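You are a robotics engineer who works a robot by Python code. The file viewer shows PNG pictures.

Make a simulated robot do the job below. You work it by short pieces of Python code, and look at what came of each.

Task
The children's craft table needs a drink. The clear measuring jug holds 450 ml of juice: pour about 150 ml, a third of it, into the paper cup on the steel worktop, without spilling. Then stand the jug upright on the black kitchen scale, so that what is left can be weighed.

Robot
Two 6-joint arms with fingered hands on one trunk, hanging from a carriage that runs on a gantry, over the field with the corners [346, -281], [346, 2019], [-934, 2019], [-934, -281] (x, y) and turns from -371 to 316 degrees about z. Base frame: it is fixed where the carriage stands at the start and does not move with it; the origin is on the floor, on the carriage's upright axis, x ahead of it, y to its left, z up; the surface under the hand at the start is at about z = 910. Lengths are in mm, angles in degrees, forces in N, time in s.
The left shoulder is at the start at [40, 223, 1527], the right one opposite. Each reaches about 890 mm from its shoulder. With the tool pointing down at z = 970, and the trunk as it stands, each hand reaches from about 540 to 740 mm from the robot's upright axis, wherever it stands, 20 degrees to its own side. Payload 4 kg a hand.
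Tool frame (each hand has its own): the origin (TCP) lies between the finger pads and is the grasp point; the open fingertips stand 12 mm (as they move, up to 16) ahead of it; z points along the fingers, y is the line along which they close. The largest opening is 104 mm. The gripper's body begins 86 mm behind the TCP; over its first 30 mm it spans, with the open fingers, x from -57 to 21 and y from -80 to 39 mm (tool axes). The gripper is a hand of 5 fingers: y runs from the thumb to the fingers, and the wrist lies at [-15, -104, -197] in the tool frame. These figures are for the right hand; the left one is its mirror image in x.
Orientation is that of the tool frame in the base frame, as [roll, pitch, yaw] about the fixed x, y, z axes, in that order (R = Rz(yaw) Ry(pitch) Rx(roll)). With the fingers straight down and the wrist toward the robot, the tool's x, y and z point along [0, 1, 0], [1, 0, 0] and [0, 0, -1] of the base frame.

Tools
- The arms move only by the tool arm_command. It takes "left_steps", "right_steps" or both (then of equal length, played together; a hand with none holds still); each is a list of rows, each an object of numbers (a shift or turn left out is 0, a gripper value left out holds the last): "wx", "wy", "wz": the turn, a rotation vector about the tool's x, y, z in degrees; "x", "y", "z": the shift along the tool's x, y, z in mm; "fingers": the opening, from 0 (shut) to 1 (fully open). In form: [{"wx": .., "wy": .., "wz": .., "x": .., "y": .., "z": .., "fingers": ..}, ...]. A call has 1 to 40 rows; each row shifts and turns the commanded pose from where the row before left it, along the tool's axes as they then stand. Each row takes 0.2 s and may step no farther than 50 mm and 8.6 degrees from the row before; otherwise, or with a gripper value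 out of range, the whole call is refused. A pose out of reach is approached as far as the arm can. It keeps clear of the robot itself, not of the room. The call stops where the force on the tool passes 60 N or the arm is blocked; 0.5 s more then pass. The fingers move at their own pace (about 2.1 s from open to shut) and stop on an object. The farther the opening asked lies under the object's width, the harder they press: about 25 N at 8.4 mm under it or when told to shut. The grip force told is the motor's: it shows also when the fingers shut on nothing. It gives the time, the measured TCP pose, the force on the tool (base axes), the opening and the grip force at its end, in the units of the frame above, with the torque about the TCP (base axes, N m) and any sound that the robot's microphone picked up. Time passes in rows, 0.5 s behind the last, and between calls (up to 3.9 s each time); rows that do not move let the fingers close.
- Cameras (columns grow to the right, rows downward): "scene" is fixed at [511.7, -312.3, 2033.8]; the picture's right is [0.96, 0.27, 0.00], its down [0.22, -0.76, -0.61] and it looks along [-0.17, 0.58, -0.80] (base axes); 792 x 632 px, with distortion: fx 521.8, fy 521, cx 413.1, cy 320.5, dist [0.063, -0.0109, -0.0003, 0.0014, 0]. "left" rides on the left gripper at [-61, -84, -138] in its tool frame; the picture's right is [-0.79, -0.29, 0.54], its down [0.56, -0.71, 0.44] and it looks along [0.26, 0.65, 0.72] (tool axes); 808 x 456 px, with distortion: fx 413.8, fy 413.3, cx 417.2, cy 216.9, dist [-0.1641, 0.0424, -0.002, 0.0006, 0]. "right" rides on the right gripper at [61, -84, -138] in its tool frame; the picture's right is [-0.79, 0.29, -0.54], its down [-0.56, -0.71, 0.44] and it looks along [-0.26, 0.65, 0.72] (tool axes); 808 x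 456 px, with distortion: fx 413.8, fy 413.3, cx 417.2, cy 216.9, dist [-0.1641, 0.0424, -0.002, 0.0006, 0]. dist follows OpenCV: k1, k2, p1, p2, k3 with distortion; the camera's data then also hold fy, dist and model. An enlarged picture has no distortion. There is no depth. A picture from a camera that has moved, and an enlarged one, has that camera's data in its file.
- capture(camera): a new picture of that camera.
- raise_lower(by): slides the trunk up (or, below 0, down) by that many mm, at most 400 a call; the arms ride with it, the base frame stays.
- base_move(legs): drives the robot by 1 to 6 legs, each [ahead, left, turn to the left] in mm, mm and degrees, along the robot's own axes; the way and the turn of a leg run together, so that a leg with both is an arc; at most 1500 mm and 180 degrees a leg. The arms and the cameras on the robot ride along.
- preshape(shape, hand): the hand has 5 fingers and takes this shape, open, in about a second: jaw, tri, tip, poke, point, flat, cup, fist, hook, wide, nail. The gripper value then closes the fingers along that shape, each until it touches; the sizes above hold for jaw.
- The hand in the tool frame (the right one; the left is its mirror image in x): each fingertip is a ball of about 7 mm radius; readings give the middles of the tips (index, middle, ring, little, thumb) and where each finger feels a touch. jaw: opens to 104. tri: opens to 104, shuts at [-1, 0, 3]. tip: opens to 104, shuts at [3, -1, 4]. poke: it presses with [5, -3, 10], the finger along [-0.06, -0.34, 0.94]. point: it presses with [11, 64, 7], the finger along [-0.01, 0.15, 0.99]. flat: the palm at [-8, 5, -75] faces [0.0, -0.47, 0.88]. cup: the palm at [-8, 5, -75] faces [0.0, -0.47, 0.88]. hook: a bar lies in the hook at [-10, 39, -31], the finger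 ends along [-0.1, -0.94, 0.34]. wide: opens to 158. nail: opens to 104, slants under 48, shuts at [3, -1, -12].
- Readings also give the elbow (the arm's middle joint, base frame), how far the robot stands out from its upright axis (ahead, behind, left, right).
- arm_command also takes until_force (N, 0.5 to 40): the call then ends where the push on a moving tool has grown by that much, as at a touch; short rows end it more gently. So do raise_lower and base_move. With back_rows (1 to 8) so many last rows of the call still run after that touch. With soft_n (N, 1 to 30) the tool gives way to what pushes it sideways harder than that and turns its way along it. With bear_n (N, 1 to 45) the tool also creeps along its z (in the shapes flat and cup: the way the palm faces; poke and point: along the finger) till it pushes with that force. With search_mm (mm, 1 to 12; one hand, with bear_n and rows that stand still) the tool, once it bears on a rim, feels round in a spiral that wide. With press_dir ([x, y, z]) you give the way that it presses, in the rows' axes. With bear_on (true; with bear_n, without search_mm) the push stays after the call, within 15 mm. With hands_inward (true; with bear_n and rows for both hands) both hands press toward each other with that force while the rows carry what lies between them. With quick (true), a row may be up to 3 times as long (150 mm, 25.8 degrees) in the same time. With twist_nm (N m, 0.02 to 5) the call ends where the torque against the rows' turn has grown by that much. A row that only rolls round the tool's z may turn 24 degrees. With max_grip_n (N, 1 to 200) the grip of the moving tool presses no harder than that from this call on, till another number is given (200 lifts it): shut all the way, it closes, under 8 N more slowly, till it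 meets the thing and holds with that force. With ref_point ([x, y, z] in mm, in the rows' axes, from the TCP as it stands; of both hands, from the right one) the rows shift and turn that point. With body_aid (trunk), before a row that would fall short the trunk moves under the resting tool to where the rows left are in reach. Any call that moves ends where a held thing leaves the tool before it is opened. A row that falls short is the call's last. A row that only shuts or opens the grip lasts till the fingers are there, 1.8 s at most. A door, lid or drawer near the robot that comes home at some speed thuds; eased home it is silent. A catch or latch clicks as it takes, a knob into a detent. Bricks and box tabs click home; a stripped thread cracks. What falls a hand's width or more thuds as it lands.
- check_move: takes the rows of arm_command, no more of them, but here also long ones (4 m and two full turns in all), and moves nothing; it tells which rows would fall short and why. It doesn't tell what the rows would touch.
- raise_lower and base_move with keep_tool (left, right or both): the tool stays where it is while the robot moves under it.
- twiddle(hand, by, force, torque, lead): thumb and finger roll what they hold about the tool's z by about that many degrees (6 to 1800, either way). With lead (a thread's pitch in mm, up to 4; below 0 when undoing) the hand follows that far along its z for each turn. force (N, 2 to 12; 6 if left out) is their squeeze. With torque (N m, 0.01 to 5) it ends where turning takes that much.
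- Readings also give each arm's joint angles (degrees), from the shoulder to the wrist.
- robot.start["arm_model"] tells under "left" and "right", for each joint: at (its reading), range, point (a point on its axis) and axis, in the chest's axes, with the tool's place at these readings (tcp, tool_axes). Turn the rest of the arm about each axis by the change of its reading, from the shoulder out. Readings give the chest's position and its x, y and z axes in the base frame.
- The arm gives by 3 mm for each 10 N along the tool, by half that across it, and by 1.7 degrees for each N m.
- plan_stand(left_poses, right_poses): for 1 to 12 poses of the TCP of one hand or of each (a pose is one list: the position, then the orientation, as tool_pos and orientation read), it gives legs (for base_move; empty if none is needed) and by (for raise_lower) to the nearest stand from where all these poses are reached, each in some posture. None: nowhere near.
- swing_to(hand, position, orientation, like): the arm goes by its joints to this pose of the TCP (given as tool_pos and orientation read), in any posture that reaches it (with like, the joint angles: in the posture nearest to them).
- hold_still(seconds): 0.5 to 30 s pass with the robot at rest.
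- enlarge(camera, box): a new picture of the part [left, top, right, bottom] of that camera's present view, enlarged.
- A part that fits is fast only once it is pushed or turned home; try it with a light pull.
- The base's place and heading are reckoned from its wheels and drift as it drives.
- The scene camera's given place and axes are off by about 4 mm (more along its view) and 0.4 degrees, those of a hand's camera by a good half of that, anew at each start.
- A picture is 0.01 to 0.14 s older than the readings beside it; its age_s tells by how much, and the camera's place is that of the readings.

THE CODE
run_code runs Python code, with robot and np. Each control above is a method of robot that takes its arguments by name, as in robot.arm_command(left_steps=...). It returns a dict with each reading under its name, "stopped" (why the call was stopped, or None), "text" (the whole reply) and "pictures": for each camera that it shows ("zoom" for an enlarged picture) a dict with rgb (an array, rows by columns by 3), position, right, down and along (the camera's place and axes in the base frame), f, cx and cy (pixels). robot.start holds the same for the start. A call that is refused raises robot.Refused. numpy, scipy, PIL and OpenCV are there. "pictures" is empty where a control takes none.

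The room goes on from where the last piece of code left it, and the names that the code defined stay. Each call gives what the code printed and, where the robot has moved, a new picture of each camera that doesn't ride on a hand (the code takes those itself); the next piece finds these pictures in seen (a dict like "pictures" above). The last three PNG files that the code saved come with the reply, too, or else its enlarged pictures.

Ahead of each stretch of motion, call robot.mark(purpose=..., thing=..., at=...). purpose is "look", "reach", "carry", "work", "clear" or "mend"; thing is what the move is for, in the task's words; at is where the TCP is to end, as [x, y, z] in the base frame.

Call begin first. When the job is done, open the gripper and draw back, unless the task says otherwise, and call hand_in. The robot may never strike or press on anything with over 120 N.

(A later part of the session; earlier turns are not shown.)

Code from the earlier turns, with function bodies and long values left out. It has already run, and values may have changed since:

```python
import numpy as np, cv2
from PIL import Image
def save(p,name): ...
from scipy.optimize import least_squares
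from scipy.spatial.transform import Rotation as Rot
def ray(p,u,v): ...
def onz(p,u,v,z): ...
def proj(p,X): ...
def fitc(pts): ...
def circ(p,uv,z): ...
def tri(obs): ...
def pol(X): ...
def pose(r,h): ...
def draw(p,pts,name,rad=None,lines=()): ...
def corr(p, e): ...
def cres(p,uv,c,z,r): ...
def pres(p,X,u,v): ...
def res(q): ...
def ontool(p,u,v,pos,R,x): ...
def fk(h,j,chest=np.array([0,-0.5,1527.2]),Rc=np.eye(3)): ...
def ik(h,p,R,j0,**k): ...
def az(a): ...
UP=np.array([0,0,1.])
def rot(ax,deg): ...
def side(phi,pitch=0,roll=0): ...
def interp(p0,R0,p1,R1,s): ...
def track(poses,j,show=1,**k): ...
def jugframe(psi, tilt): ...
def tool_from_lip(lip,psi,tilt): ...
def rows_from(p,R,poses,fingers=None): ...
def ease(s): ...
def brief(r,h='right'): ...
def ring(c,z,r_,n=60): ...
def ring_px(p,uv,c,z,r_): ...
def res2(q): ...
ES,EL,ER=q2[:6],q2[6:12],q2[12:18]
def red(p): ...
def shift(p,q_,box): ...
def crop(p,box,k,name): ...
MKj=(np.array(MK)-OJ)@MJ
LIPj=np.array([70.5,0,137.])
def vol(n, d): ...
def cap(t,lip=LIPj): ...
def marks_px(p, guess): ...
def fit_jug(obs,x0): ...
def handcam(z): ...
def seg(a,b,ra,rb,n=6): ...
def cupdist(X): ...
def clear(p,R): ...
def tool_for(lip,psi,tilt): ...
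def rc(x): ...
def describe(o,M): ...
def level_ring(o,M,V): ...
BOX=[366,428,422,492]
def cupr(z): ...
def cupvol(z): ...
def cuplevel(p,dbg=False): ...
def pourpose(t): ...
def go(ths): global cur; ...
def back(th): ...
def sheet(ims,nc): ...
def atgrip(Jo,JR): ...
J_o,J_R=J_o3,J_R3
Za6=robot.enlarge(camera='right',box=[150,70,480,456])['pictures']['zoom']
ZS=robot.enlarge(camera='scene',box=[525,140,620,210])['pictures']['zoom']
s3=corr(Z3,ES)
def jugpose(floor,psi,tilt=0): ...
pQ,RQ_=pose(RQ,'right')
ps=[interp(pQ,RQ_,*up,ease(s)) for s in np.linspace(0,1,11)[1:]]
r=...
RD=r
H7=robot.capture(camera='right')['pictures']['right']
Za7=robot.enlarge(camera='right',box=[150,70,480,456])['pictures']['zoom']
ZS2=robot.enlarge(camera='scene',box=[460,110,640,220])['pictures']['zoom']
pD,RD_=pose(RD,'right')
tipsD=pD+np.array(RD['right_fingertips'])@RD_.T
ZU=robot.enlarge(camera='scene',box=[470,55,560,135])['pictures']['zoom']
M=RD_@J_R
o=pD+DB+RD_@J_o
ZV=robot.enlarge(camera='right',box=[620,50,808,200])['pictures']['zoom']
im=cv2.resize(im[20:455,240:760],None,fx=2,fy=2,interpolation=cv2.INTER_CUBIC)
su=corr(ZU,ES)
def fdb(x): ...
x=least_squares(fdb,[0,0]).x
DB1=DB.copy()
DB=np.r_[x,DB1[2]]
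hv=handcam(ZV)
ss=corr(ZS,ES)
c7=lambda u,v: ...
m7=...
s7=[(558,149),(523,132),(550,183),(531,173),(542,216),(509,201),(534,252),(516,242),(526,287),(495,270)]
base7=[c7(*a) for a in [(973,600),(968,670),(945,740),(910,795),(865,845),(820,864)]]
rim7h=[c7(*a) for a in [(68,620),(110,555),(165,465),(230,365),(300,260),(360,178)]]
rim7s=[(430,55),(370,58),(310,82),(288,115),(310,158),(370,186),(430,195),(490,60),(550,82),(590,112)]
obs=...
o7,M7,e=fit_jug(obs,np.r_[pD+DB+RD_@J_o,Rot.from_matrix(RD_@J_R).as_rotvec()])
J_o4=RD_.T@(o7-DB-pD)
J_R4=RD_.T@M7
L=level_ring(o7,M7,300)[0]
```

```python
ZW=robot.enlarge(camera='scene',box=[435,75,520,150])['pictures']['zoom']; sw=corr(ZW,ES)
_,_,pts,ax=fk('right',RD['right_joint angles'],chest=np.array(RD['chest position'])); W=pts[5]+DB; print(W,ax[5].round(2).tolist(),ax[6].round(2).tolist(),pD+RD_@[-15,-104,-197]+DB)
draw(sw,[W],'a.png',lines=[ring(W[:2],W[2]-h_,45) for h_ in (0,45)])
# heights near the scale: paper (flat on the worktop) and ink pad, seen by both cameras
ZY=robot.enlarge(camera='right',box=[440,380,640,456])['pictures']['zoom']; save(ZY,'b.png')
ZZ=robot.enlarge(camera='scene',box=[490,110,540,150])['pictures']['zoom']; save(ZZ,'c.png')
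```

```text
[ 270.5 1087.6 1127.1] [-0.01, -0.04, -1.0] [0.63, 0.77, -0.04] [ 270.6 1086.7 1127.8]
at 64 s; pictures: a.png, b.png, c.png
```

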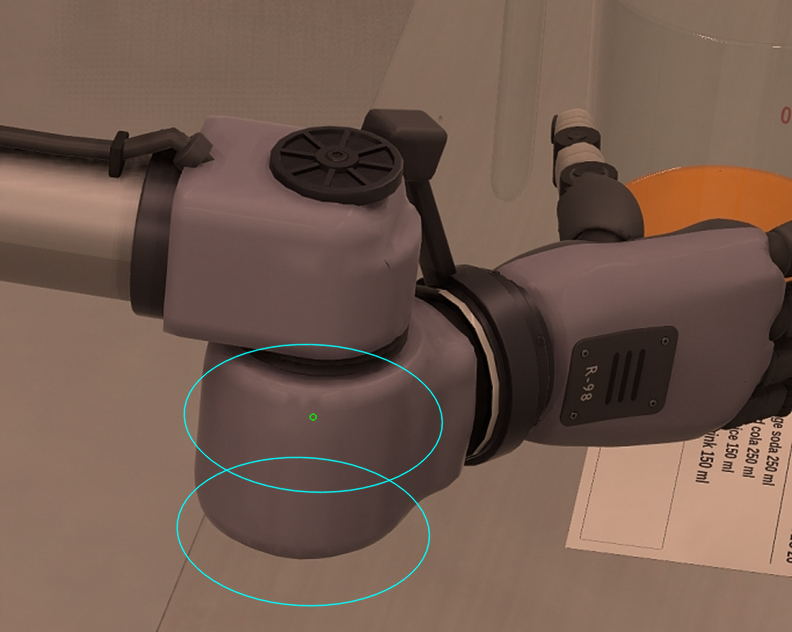

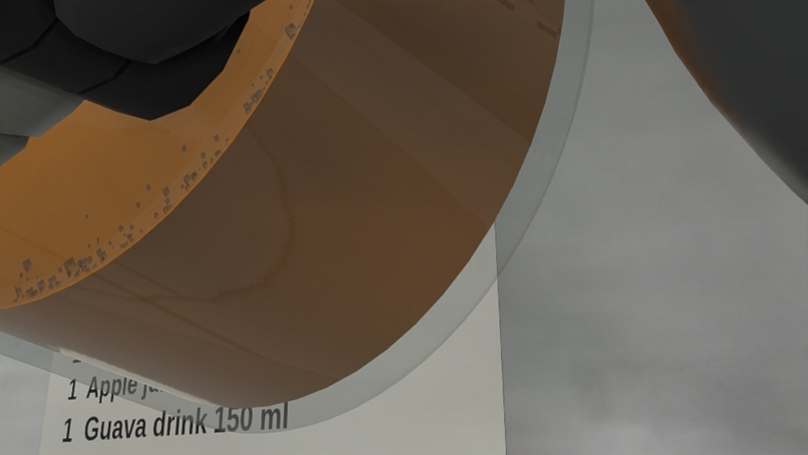

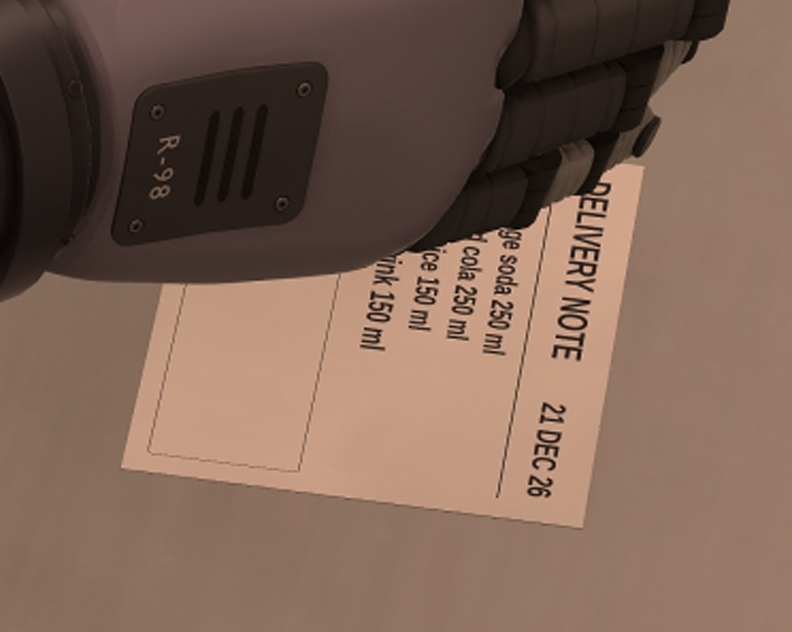

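```python
print('paper',tri([(handcam(ZY),286,415),(corr(ZZ,ES),372,348)]))
J_o,J_R=J_o4,J_R4
PS2=-54; tgt=np.array([622,1230,921+3.])-DB
above=jugpose(tgt+[0,0,24],PS2)
N=17; ps=[]
for s_ in np.linspace(0,1,N+1)[1:]:
    e=ease(min(s_/0.88,1)); p,R=interp(pD,RD_,*above,e); p[2]=pD[2]+(above[0][2]-pD[2])*ease(s_**1.35); ps.append((p,R))
down=[(above[0]-UP*h_,above[1]) for h_ in np.arange(3,37,3)]
track(ps+down[-1:],RD['right_joint angles'],show=4,chest=np.array(RD['chest position']))
c=robot.check_move(right_steps=rows_from(pD,RD_,ps+down))['text'].split('\n')[0]; print(c)
assert 'every row' in c
robot.mark(purpose='carry',thing='clear measuring jug onto the black kitchen scale',at=(above[0]-UP*24).round().tolist())
r=robot.arm_command(right_steps=rows_from(pD,RD_,ps)); brief(r); print(above[0])
ZP0=robot.enlarge(camera='scene',box=[500,110,630,215])['pictures']['zoom']; save(ZP0,'a.png')
if r['stopped'] is None and r['right_ft_force'][2]<-2.5:
    r=robot.arm_command(right_steps=rows_from(*above,down),until_force=4.0); brief(r)
RPL=r
ZP=robot.enlarge(camera='scene',box=[500,110,630,215])['pictures']['zoom']; save(ZP,'b.png')
H8=robot.capture(camera='right')['pictures']['right']; save(H8,'c.png')
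```

```text
paper (array([ 383.1, 1435.4,  903.5]), [1.5, 1.5])
0 [ 388.7 1268.8 1136.6] j [-34.6   1.9 124.   89.4 -49.2   0.8] e0.0 wr [ 274.8 1076.4 1129.7] blk [ 275.4 1078.6 1187.6] el [ -33.  1073.8 1226. ]
4 [ 445.4 1253.  1126.2] j [-28.9   1.3 118.8  88.9 -41.9   1.9] e0.0 wr [ 306.5 1077.9 1117.1] blk [ 306.6 1080.2 1175. ] el [  -2.2 1077.6 1210.4]
8 [ 534.6 1228.2 1094.1] j [-18.4   0.4 105.5  93.4 -30.2  -3. ] e0.0 wr [ 361.8 1086.8 1082. ] blk [ 364.7 1083.7 1139.9] el [  57.9 1083.  1190.1]
12 [ 603.9 1209.  1050.8] j [ -7.4   2.   86.3 117.5 -23.3 -25.8] e0.0 wr [ 410.1 1098.2 1036.8] blk [ 420.1 1073.3 1088.2] el [ 123.5 1073.1 1181.3]
16 [ 614.7 1206.  1026.4] j [ -3.4   3.1  75.7 132.2 -26.2 -40.2] e0.0 wr [ 418.1 1100.3 1012.2] blk [ 431.3 1063.7 1055.2] el [ 147.4 1066.5 1181.4]
17 [ 614.7 1206.   990.4] j [  1.6   3.7  60.3 143.9 -34.3 -53.3] e0.0 wr [ 418.1 1100.3  976.2] blk [ 434.1 1055.4 1009.3] el [ 177.2 1063.3 1183.7]
every row is in reach
t 68.2 stopped None 
 pos [614.2, 1205.7, 1024.7] ori [-80.5, -88.0, -43.2] F [-0.2, -0.9, -5.0] M [-0.11, 0.05, 0.03] w 112.4 gf 25.0 
 j [-3.2, 2.9, 0.0, 75.5, 131.4, -26.0, -39.9] base [99.0, 1307.5, 0.0] chest [97.5, 1308.4, 1526.2]
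[ 614.7 1206.  1026.4]
t 70.3 stopped stopped in row 8 (right hand): the force on the tool changed by as much as was asked; the commanded pose now lies on the row's line, as far along as the tool got 
 pos [613.7, 1204.3, 1009.6] ori [-59.8, -88.2, -63.9] F [0.8, -0.8, -2.2] M [0.01, -0.06, -0.02] w 112.6 gf 24.8 
 j [-1.0, 3.5, 0.0, 68.2, 139.2, -30.2, -47.9] base [99.0, 1307.5, 0.0] chest [97.5, 1308.4, 1526.1]
at 70 s; pictures: scene, a.png, b.png, c.png
```

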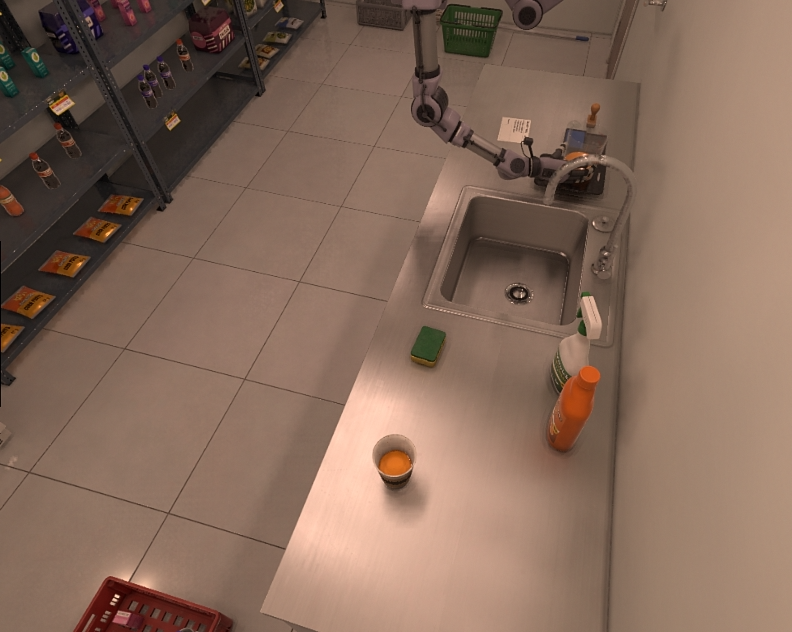

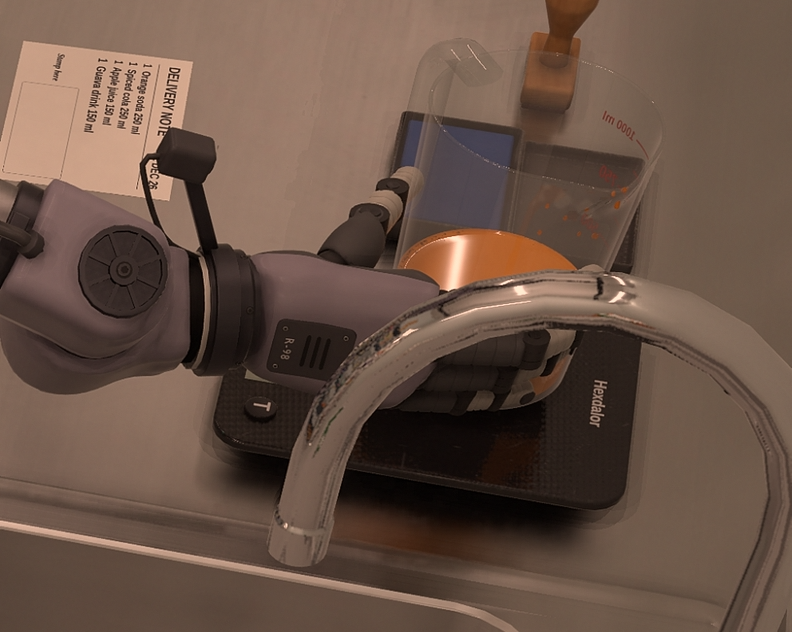

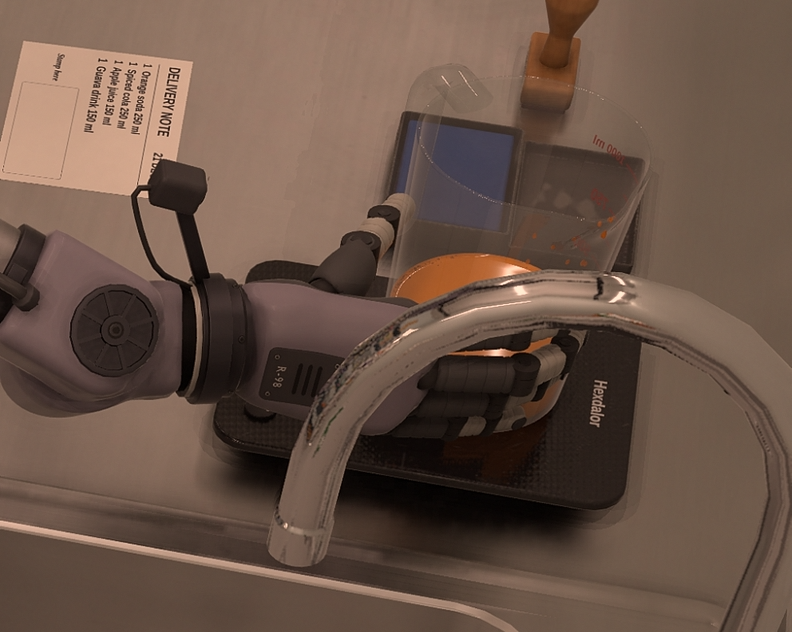

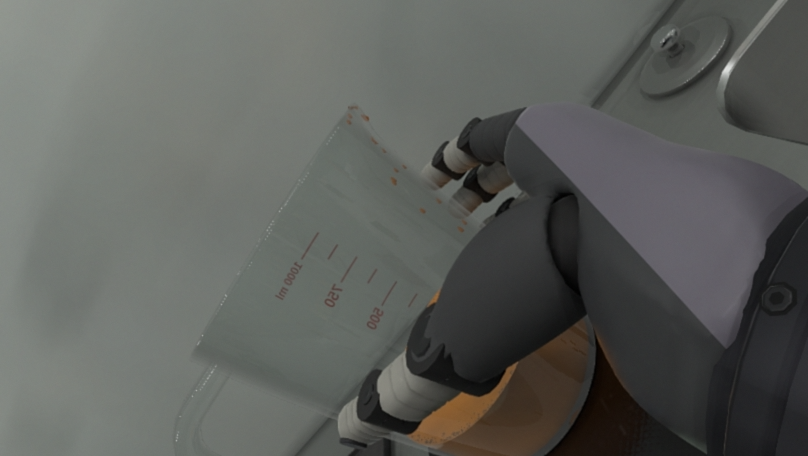

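```python
pP,RP_=pose(RPL,'right')
zd=RP_[:,2].copy(); zd[2]=0; zd/=np.linalg.norm(zd)
seat=(pP-UP*1.3,RP_)
N=9; ps=[(seat[0]-zd*150*ease(s_)+UP*85*ease(s_**1.8),RP_) for s_ in np.linspace(0,1,N+1)[1:]]
track(ps,RPL['right_joint angles'],show=2,chest=np.array(RPL['chest position']))
c=robot.check_move(right_steps=rows_from(pP,RP_,[seat]+ps))['text'].split('\n')[0]; print(c); assert 'every row' in c
r=robot.arm_command(right_steps=rows_from(pP,RP_,[seat])); brief(r)
robot.mark(purpose='clear',thing='clear measuring jug',at=ps[-1][0].round().tolist())
r=robot.arm_command(right_steps=[{'fingers':0.95}]); brief(r); print(r['right_fingertips'],r.get('right_touch'),r['right_mean force'])
if r['right_grip_width']>135 and abs(r['right_mean force'][2])<3 and not any(t is not None for t in (r.get('right_touch') or [])):
    r=robot.arm_command(right_steps=rows_from(*seat,ps)); brief(r)
print([l for l in r['text'].split('\n') if 'sound' in l or 'heard' in l])
ZP=robot.enlarge(camera='scene',box=[515,115,625,210])['pictures']['zoom']; save(ZP,'a.png')
H9=robot.capture(camera='right')['pictures']['right']; save(H9,'b.png')
ZX=robot.enlarge(camera='scene',box=[300,390,500,550])['pictures']['zoom']; save(ZX,'c.png')
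```

```text
0 [ 610.8 1200.  1008.4] j [ -1.7   4.3  68.6 139.9 -30.6 -47.8] e0.0 wr [ 414.3 1094.3  993.1] blk [ 429.  1052.7 1030.7] el [ 157.9 1059.8 1182.2]
2 [ 592.1 1172.  1012.7] j [ -5.3   7.8  73.  141.4 -30.5 -45.6] e0.0 wr [ 395.6 1066.3  997.5] blk [ 409.8 1026.  1036.8] el [ 136.4 1038.9 1183.8]
4 [ 565.2 1131.6 1031.9] j [-11.2  13.8  81.5 144.4 -28.5 -42. ] e0.0 wr [ 368.6 1025.9 1016.7] blk [ 382.   988.1 1058.5] el [ 102.1 1003.1 1192.5]
6 [ 541.  1095.3 1067.7] j [-17.7  21.7  91.6 150.6 -24.4 -40. ] e0.0 wr [ 344.4  989.6 1052.5] blk [ 357.3  953.2 1095.7] el [  69.4  958.3 1212.2]
8 [ 530.4 1079.5 1093.3] j [-20.9  26.8  97.  156.8 -21.5 -41.3] e0.0 wr [ 333.9  973.8 1078. ] blk [ 347.1  936.5 1120.4] el [  56.   930.2 1228.4]
every row is in reach
t 71.0 stopped None 
 pos [614.3, 1206.2, 1009.0] ori [-56.7, -88.2, -67.0] F [0.1, 0.1, 0.9] M [-0.07, -0.1, -0.03] w 113.2 gf 24.7 
 j [-0.8, 3.4, 0.0, 67.6, 139.6, -30.5, -48.6] base [99.0, 1307.5, 0.0] chest [97.6, 1308.3, 1526.2]
t 73.5 stopped None 
 pos [614.2, 1206.2, 1009.5] ori [-61.7, -88.1, -62.0] F [0.2, 0.2, 0.8] M [-0.05, -0.01, 0.02] w 152.2 gf 0.1 
 j [-1.0, 3.3, 0.0, 68.1, 139.0, -30.1, -47.9] base [99.0, 1307.5, 0.0] chest [97.6, 1308.4, 1526.2]
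[[13.9, 85.3, -17.2], [-9.4, 82.8, -12.9], [-33.3, 80.5, -16.2], [-59.6, 74.4, -34.8], [-1.2, -82.7, -12.6]] None [0.11, -0.09, -0.36]
t 75.8 stopped None 
 pos [532.3, 1081.3, 1093.5] ori [-64.4, -88.1, -59.4] F [0.4, 0.0, -0.1] M [-0.01, 0.01, 0.04] w 149.8 gf 0.0 
 j [-20.8, 26.1, 0.0, 97.6, 154.3, -20.6, -39.4] base [99.0, 1307.5, 0.0] chest [97.6, 1308.4, 1526.2]
[]
at 76 s; pictures: scene, a.png, b.png, c.png
```

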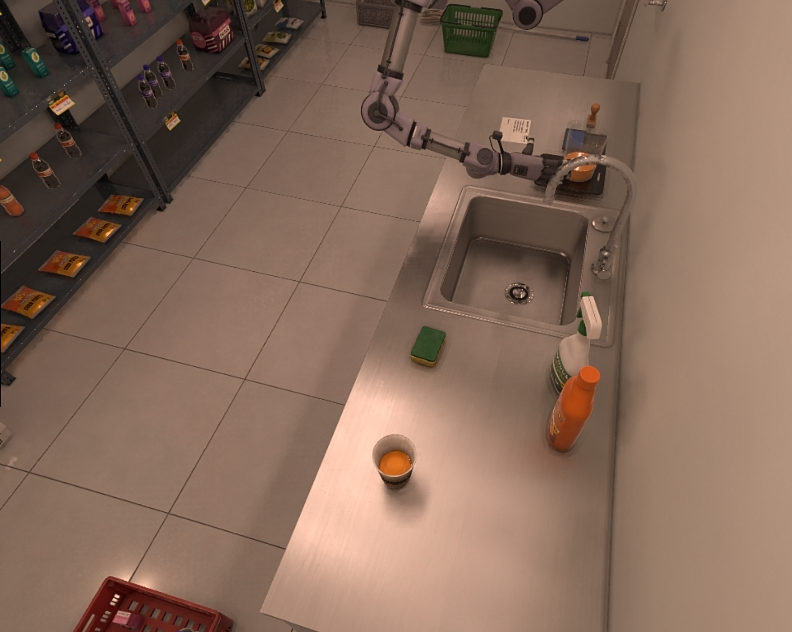

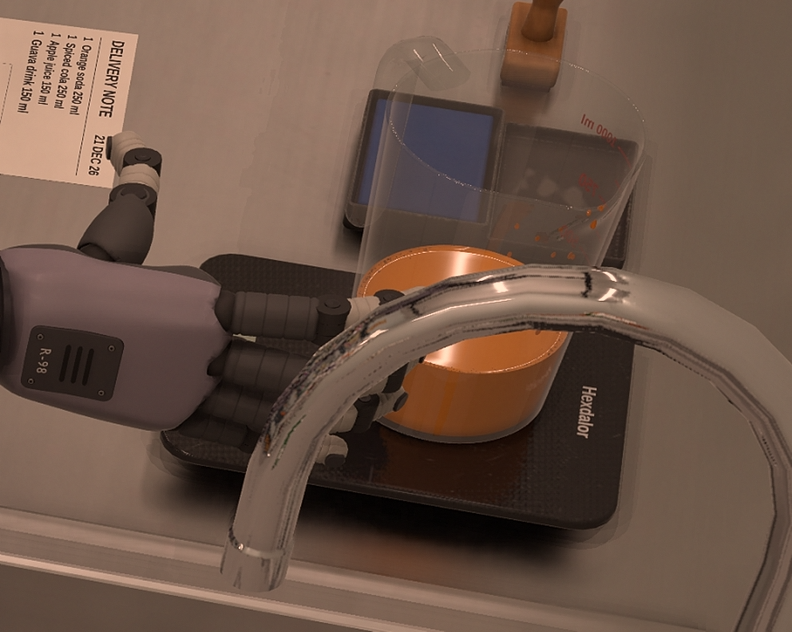

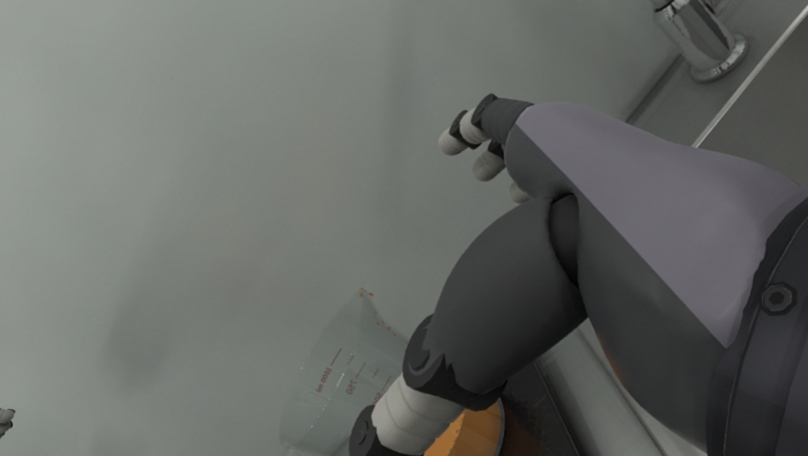

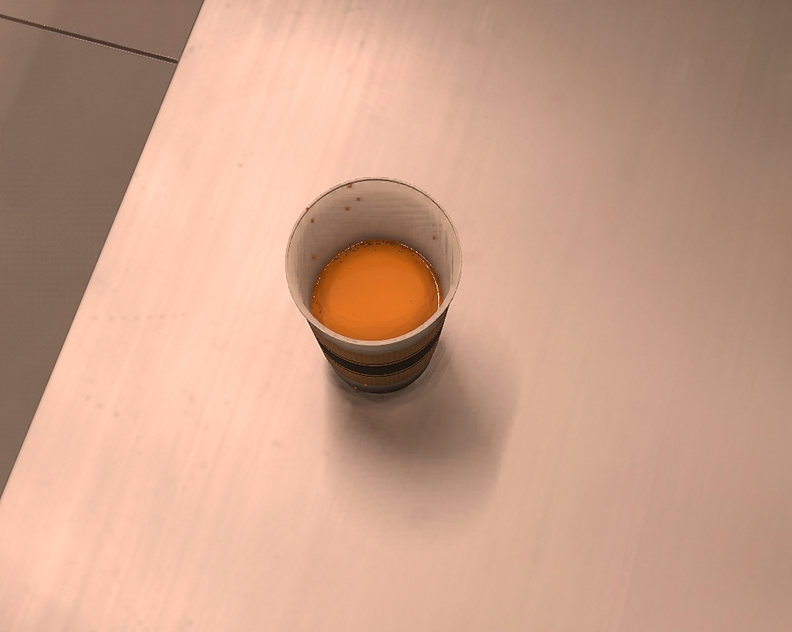

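```python
ZK=robot.enlarge(camera='scene',box=BOX)['pictures']['zoom']; print(cuplevel(ZK))
ZJ=robot.enlarge(camera='scene',box=[552,118,614,188])['pictures']['zoom']; save(ZJ,'a.png')
ZM=robot.enlarge(camera='right',box=[260,275,540,456])['pictures']['zoom']; save(ZM,'b.png')
sp_=corr(ZP,ES); print('jug base',circ(sp_,[(400,434),(440,442),(480,440),(515,430),(540,410)],930))
```

```text
(np.float64(152.92134359758552), np.float64(965.25))
jug base (array([ 620. , 1228.5,   56.1]), np.float64(0.27025321743715836))
at 76 s; pictures: a.png, b.png
```

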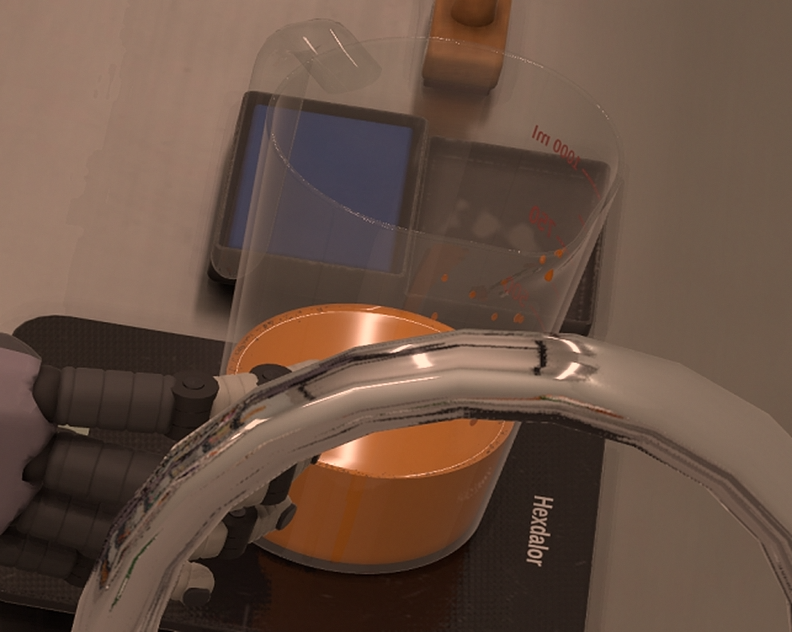

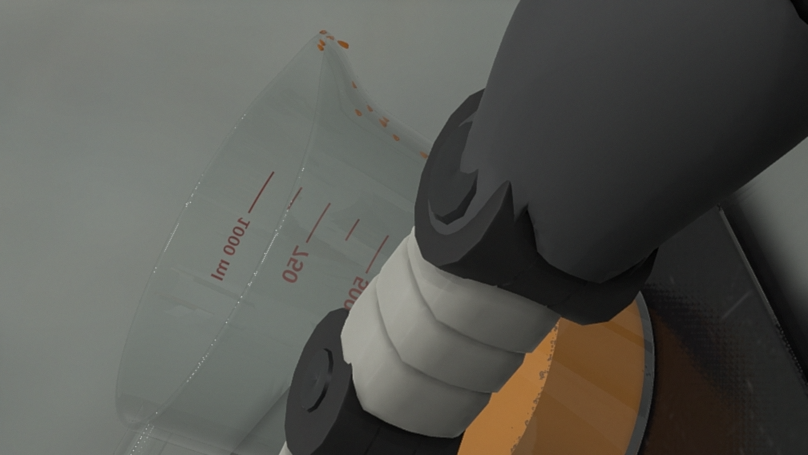

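Request:
hand_in()

```text
Handed in.
```

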